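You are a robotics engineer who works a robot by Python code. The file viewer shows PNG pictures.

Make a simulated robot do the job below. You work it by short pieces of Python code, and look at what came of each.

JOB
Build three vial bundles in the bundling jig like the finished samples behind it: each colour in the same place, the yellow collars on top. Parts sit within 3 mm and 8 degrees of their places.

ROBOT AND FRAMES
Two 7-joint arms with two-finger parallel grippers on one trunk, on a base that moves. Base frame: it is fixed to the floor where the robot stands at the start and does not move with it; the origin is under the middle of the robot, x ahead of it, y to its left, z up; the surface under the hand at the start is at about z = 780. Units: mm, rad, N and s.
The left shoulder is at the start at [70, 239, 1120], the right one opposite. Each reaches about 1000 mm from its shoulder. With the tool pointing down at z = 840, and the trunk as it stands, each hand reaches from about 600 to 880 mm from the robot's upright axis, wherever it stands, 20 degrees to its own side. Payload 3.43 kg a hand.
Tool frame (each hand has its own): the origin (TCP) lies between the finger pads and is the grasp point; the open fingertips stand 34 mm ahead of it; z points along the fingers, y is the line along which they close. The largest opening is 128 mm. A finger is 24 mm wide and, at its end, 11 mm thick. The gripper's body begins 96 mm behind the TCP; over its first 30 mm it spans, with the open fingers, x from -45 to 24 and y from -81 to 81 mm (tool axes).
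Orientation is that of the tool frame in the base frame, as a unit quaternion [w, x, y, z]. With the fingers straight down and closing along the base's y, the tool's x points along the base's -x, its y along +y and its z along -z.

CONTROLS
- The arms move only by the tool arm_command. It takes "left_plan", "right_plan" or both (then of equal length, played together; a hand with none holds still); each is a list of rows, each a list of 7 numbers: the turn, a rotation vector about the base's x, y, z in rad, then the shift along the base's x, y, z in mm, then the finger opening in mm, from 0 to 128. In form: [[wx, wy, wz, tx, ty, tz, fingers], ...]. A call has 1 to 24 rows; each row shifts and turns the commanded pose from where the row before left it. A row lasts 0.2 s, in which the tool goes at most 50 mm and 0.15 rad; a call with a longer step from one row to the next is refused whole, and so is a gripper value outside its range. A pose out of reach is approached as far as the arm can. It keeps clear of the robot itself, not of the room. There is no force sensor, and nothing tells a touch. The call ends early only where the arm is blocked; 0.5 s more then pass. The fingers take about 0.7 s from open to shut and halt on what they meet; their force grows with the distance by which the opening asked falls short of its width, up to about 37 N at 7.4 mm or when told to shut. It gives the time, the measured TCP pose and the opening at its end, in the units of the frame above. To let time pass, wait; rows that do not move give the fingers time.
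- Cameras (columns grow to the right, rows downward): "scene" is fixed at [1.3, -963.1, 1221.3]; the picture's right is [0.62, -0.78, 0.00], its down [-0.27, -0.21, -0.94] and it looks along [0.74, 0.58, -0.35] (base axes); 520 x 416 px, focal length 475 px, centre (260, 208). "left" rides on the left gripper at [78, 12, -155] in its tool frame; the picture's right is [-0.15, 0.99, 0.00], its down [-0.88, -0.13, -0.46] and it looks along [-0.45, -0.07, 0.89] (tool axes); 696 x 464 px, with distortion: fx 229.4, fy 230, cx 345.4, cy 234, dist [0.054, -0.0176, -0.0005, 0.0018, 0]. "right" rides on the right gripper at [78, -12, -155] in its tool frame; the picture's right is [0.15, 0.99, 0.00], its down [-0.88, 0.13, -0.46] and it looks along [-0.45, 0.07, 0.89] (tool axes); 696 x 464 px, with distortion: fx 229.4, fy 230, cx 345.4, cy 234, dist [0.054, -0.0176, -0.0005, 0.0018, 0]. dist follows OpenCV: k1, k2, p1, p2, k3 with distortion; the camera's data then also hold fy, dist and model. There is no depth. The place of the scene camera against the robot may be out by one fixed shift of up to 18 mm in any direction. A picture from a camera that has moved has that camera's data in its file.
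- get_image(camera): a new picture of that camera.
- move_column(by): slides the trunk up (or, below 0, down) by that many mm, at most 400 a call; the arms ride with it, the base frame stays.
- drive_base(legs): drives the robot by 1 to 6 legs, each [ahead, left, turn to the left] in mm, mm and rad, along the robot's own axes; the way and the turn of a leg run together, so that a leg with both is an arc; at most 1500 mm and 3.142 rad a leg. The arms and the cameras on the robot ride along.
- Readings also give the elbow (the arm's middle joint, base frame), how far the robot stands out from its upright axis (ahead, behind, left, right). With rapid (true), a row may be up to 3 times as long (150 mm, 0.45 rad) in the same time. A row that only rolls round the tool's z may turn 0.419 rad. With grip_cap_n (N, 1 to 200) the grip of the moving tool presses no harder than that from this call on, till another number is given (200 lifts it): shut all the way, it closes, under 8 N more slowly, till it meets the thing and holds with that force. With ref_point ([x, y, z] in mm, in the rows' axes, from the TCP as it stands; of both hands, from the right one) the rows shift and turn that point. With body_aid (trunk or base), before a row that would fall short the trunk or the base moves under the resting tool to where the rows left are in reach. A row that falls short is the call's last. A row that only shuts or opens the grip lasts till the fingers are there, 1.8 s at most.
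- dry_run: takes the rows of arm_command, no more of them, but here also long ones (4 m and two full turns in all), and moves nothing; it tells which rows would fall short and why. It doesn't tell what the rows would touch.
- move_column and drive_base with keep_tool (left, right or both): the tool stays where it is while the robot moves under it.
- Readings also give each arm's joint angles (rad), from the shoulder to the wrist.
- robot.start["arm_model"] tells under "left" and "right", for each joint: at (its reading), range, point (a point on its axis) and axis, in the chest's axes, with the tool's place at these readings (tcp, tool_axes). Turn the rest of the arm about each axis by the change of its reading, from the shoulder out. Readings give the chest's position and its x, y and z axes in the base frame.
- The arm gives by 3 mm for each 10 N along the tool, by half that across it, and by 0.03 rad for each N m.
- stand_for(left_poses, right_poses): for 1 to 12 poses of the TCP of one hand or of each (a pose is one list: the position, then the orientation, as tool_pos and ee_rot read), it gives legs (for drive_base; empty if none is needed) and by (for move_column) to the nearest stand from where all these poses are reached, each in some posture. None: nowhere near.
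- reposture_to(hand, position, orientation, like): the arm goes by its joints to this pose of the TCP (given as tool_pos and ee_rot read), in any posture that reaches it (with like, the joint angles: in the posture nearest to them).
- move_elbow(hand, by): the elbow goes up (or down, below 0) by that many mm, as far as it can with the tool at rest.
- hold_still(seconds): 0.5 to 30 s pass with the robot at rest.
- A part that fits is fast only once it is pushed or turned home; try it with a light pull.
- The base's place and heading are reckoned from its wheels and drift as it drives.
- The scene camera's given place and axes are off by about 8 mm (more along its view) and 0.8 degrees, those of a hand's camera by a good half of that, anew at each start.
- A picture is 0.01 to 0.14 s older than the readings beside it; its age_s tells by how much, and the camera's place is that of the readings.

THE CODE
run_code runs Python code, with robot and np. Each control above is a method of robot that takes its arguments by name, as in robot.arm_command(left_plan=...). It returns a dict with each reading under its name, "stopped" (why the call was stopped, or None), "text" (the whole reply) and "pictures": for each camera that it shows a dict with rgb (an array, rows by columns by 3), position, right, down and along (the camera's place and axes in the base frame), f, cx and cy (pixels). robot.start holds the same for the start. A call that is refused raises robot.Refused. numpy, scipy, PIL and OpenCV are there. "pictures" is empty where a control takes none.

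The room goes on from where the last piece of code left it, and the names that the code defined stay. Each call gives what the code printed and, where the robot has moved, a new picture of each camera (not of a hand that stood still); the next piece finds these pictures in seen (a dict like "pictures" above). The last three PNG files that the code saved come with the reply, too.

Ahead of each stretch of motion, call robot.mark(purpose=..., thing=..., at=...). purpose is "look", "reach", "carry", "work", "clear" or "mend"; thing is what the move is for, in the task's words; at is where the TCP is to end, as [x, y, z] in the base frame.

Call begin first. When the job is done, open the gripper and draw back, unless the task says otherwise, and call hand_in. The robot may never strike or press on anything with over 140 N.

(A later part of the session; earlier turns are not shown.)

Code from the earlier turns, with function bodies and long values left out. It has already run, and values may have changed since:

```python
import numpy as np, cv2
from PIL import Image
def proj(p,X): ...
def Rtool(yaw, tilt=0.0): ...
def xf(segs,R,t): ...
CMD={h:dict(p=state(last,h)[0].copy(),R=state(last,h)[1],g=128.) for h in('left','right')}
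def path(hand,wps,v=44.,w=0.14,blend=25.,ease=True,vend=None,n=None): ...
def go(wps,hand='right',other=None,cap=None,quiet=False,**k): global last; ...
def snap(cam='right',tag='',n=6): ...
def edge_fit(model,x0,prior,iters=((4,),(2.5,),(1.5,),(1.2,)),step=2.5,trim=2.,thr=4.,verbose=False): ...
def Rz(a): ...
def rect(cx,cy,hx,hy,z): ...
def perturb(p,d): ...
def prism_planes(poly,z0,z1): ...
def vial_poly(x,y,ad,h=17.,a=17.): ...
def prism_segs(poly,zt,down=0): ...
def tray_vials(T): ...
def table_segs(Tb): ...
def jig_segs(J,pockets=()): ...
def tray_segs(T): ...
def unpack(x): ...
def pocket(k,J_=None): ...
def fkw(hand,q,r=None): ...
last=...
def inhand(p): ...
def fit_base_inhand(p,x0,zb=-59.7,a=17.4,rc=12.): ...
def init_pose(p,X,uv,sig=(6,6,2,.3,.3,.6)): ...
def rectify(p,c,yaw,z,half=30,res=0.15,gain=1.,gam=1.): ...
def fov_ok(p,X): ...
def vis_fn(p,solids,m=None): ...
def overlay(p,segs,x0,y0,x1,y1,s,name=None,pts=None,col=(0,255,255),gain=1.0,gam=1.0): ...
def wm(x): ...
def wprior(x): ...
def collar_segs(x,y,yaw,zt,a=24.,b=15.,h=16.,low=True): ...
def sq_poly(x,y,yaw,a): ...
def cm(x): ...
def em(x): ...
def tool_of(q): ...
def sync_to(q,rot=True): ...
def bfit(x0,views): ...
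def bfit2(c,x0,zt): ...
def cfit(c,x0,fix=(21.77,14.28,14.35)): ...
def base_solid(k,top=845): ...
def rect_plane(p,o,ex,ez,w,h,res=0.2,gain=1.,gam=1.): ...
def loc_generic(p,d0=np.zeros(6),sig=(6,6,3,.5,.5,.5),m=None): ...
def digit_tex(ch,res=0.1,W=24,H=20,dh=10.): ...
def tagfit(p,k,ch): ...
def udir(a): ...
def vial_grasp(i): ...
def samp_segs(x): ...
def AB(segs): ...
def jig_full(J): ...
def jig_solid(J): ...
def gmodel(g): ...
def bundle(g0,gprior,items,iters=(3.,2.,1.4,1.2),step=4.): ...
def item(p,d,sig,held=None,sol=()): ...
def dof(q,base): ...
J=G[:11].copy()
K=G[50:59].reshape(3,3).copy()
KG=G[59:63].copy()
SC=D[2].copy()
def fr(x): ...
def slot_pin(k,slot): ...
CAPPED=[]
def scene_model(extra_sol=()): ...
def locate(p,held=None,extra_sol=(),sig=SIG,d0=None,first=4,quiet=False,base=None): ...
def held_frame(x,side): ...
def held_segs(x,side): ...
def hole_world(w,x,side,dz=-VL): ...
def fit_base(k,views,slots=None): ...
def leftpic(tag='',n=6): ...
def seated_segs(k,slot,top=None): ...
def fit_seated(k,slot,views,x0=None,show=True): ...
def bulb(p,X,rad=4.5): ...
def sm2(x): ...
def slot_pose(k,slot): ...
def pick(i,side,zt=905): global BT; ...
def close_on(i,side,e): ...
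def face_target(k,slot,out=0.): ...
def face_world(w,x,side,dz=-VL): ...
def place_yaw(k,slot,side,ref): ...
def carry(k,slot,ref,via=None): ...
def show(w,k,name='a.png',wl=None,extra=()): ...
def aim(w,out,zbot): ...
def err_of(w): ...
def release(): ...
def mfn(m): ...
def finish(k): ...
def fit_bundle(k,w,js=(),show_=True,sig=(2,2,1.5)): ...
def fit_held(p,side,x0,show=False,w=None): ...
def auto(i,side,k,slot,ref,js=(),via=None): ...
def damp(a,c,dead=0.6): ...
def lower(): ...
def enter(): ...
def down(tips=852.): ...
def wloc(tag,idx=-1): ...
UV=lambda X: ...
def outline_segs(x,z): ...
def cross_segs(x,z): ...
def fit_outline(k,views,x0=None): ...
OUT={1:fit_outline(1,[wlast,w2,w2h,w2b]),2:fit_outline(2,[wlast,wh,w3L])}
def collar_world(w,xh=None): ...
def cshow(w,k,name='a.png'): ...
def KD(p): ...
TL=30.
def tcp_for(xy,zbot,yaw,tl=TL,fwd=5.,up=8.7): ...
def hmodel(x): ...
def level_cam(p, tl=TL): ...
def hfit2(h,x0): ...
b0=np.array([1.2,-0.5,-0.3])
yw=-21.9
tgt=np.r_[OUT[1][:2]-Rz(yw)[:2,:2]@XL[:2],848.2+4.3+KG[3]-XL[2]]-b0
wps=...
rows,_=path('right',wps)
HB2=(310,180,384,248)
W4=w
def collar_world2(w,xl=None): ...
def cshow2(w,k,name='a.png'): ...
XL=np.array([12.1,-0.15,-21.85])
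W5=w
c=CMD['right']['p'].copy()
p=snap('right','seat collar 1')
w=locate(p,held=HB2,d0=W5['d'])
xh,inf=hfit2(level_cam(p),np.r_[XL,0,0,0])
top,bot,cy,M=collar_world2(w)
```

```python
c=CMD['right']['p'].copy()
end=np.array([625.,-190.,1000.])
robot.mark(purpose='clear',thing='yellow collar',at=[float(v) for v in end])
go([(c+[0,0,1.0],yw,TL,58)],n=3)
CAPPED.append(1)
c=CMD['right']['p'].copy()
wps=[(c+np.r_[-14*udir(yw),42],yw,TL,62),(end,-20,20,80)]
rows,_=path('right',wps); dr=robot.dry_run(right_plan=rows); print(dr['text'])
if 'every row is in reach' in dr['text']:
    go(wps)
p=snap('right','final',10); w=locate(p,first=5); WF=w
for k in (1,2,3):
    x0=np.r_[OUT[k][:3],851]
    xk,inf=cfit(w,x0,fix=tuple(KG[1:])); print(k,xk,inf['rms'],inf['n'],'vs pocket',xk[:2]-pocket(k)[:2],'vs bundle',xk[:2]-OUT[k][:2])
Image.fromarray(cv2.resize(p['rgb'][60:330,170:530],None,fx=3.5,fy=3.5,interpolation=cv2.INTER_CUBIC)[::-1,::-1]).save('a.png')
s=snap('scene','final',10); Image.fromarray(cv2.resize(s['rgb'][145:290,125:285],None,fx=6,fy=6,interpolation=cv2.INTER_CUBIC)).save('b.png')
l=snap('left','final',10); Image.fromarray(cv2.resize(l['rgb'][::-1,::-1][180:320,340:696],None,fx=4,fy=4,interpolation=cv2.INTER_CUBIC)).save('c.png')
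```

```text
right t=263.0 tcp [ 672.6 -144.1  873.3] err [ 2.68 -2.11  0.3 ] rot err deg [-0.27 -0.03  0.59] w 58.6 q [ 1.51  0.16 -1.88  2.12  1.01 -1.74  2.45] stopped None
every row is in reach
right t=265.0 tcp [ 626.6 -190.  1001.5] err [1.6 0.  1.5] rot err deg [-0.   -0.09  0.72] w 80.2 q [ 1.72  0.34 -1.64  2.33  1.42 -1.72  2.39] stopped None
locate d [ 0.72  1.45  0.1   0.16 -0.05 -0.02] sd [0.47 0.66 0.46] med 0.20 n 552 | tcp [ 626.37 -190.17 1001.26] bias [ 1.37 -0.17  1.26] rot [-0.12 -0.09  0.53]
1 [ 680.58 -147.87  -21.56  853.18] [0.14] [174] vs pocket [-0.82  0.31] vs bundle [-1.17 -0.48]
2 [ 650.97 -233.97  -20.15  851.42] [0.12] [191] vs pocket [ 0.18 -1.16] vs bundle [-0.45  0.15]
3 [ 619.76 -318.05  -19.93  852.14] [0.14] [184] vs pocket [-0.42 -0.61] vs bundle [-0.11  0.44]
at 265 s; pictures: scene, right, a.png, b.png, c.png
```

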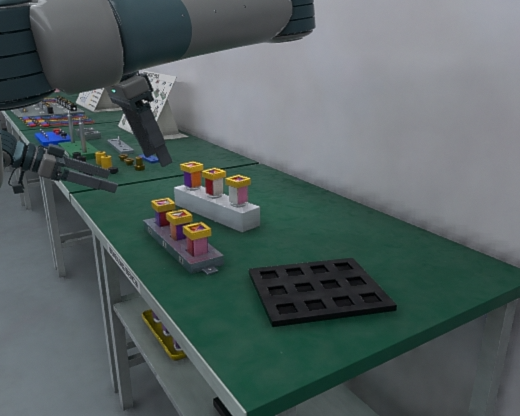

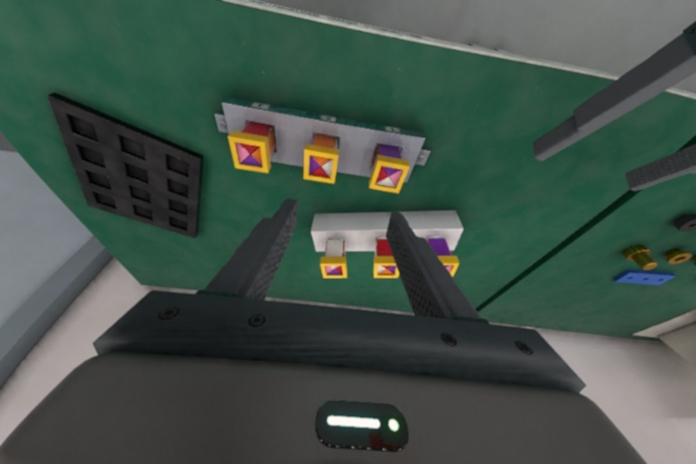

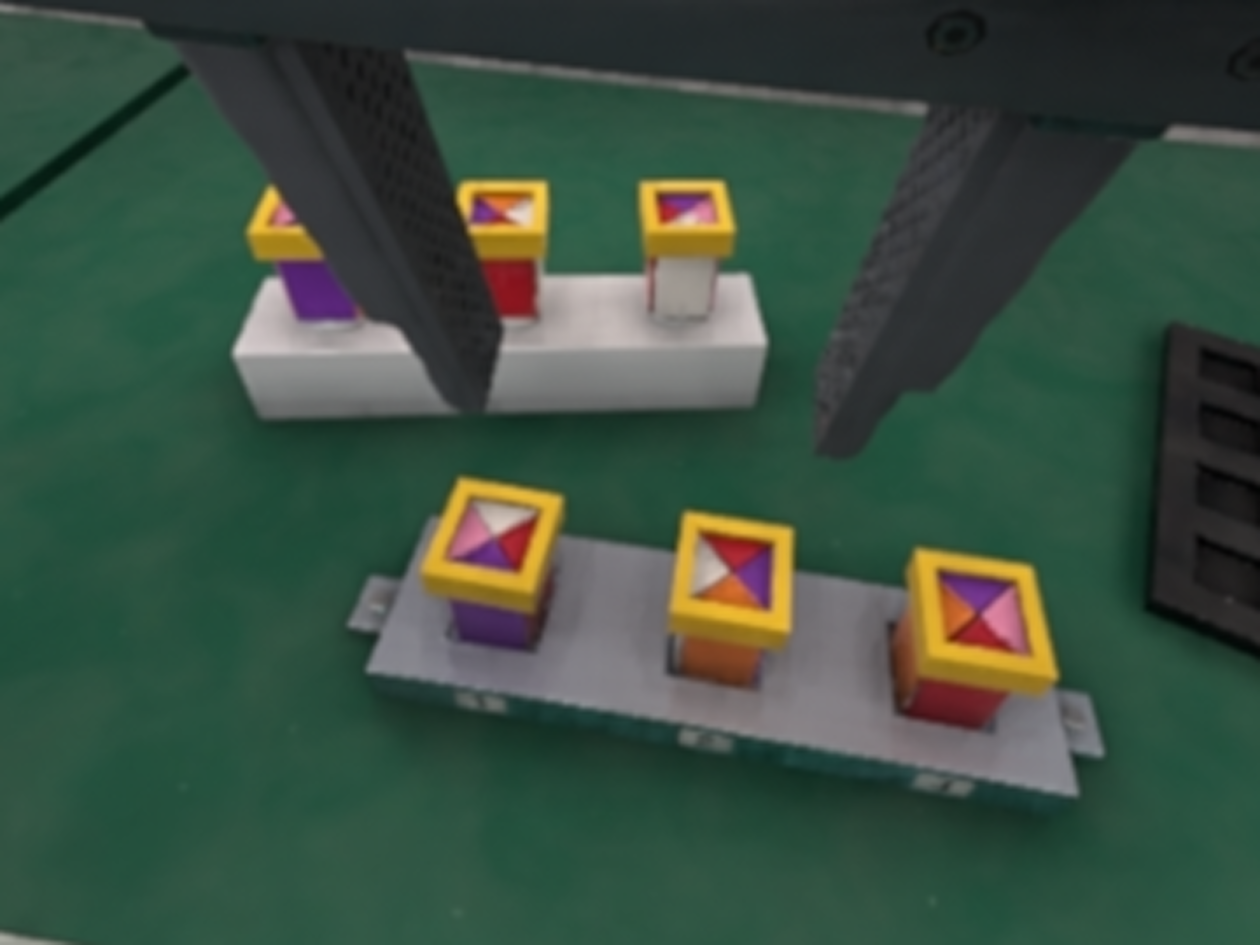

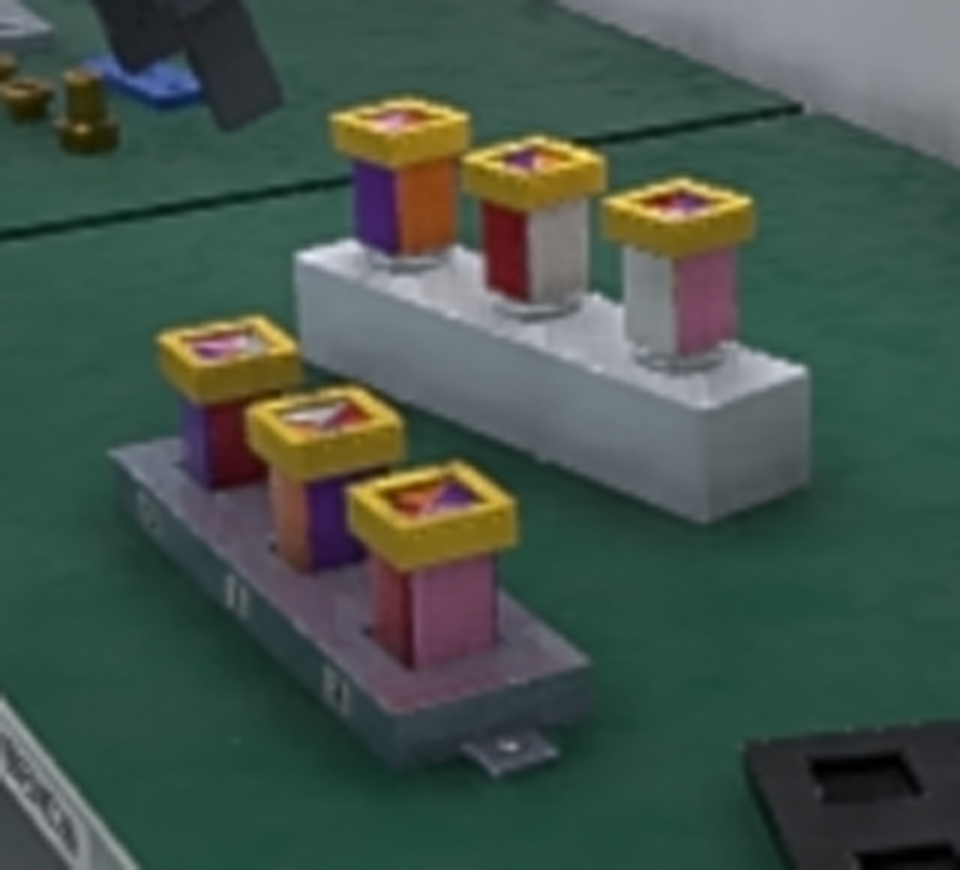

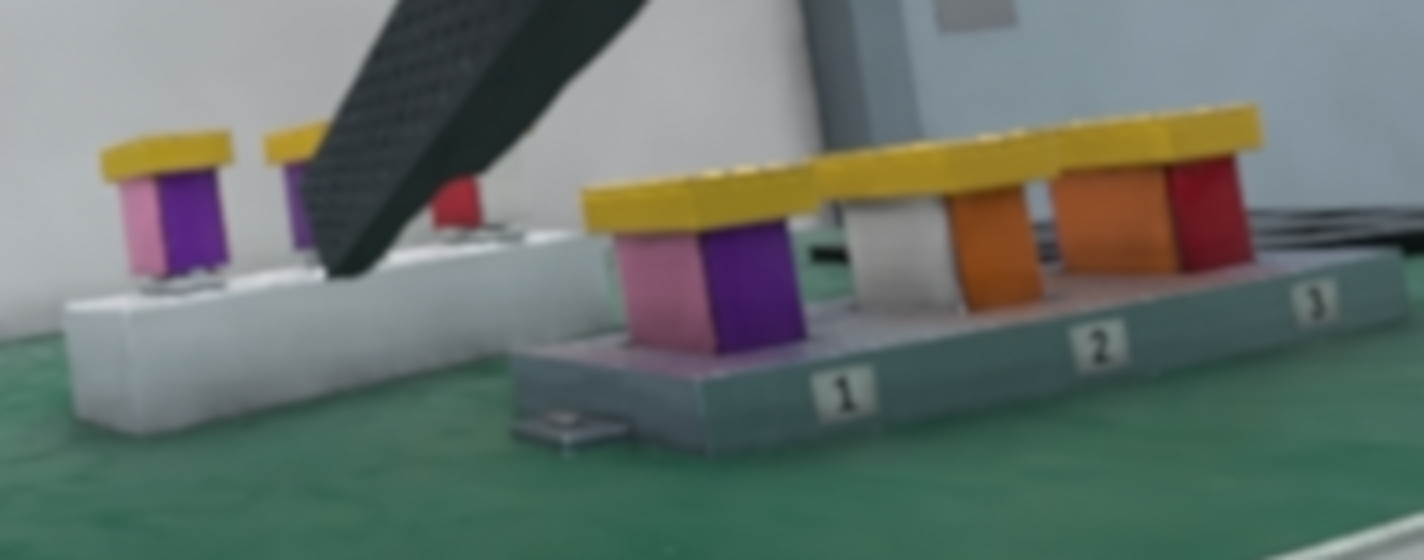

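```python
wl=leftpic('final',10); wl=locate(wl|{'cam':'left'},base=wl,sig=(1,1,1,.1,.1,.1),first=2.5)
ws=perturb(s,SC)
cur={k:np.r_[OUT[k][:2],851.,OUT[k][2],0,0] for k in(1,2,3)}
for k in (1,2,3):
    def f(x):
        R_,t_=hmodel(x)
        sol=[prism_planes(sq_poly(x[0],x[1],x[3],KG[1]-.6),x[2]-KG[3]+1,x[2]-1.2),prism_planes(sq_poly(*OUT[k][:3],17),790,840)]
        for j in (1,2,3):
            if j!=k: sol.append(prism_planes(sq_poly(*OUT[j][:3],23),835,853))
        sg=xf(collar_segs(0,0,0,0,*KG[1:]),R_,t_)
        return [(c_,sg,vis_fn(c_,sol)) for c_ in (WF,wl,ws)]
    x,inf=edge_fit(f,cur[k],lambda x:x[4:]/5.,iters=((2.5,),(1.6,),(1.2,)),step=2,trim=2,thr=4)
    print(k,'xyz yaw pitch roll',x,'| vs pocket',x[:2]-pocket(k)[:2],'yaw vs jig %.1f'%(x[3]-J[2] if not isinstance(J,dict) else x[3]+19.88),inf['rms'],inf['n'])
    cur[k]=x
sg=sum([xf(collar_segs(0,0,0,0,*KG[1:]),*hmodel(cur[k])) for k in(1,2,3)],[])
Image.fromarray(overlay(wl,sg,30,195,230,265,7)[::-1,::-1]).save('a.png')
print(last['text'])
```

```text
locate left [ 0.31 -0.33  0.14  0.03  0.    0.03] med 0.25 n 450
1 xyz yaw pitch roll [ 682.1  -147.76  850.79  -21.13    0.3     1.05] | vs pocket [0.7  0.41] yaw vs jig -1.2 [0.18, 0.14, 0.22] [172, 194, 162]
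2 xyz yaw pitch roll [ 650.75 -233.97  851.63  -19.82   -1.5     0.71] | vs pocket [-0.04 -1.17] yaw vs jig 0.1 [0.16, 0.43, 0.19] [194, 175, 160]
3 xyz yaw pitch roll [ 620.41 -318.7   850.82  -19.44   -0.2     0.33] | vs pocket [ 0.23 -1.26] yaw vs jig 0.4 [0.2, 0.24, 0.29] [186, 154, 185]
time: 265.0
left_tool_pos: [681.6, 95.8, 866.9]
left_ee_rot: [0.528, 0.201, 0.814, -0.132]
left_gripper_width: 128.2
left_joint angles: [0.084, 0.97, -0.555, 2.328, -2.848, 0.641, -2.536]
left_elbow: [243.9, 433.1, 943.9]
right_tool_pos: [626.6, -190.0, 1001.5]
right_ee_rot: [0.172, 0.165, 0.971, -0.029]
right_gripper_width: 80.2
right_joint angles: [1.721, 0.342, -1.637, 2.332, 1.421, -1.719, 2.389]
right_elbow: [675.9, -477.7, 1258.9]
right joints allow a turn about the tool's z of: [0.524, -5.411]
trunk travel left (down, up): [-680.0, 260.0]
robot x, y, heading: [167.0, -159.0, 0.073]
stands out: [601.0, 299.0, 669.0, 423.0]
chest position: [172.2, -159.3, 1198.3]
chest axes: [[0.9973, 0.074, -0.003], [-0.074, 0.9973, -0.0012], [0.003, 0.0014, 1.0]]
at 265 s; pictures: a.png
```

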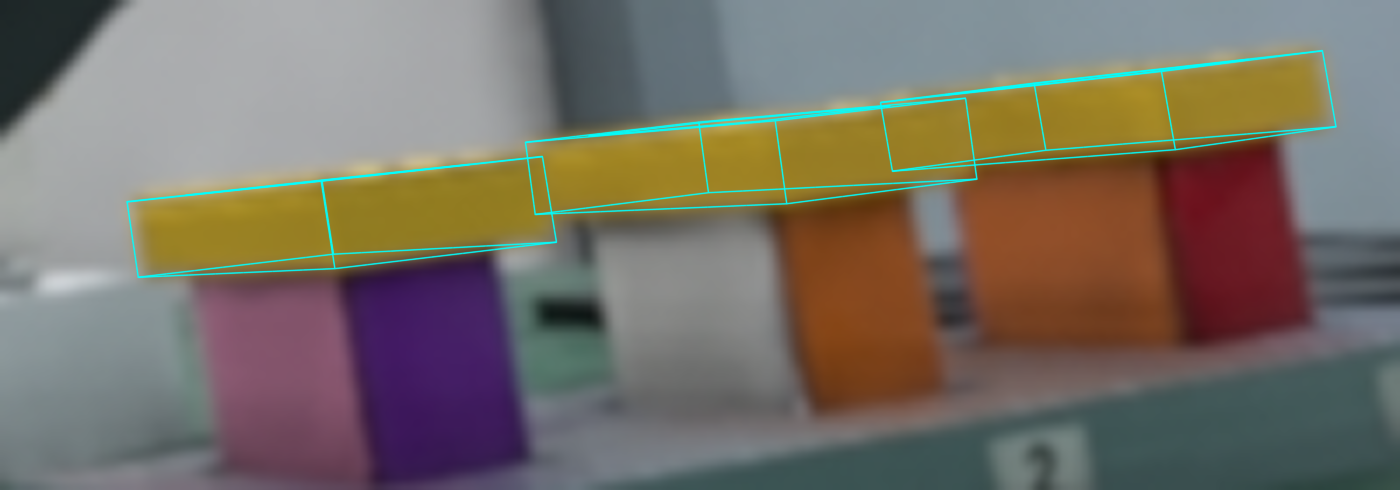

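Request:
hand_in()

```text
Handed in.
```

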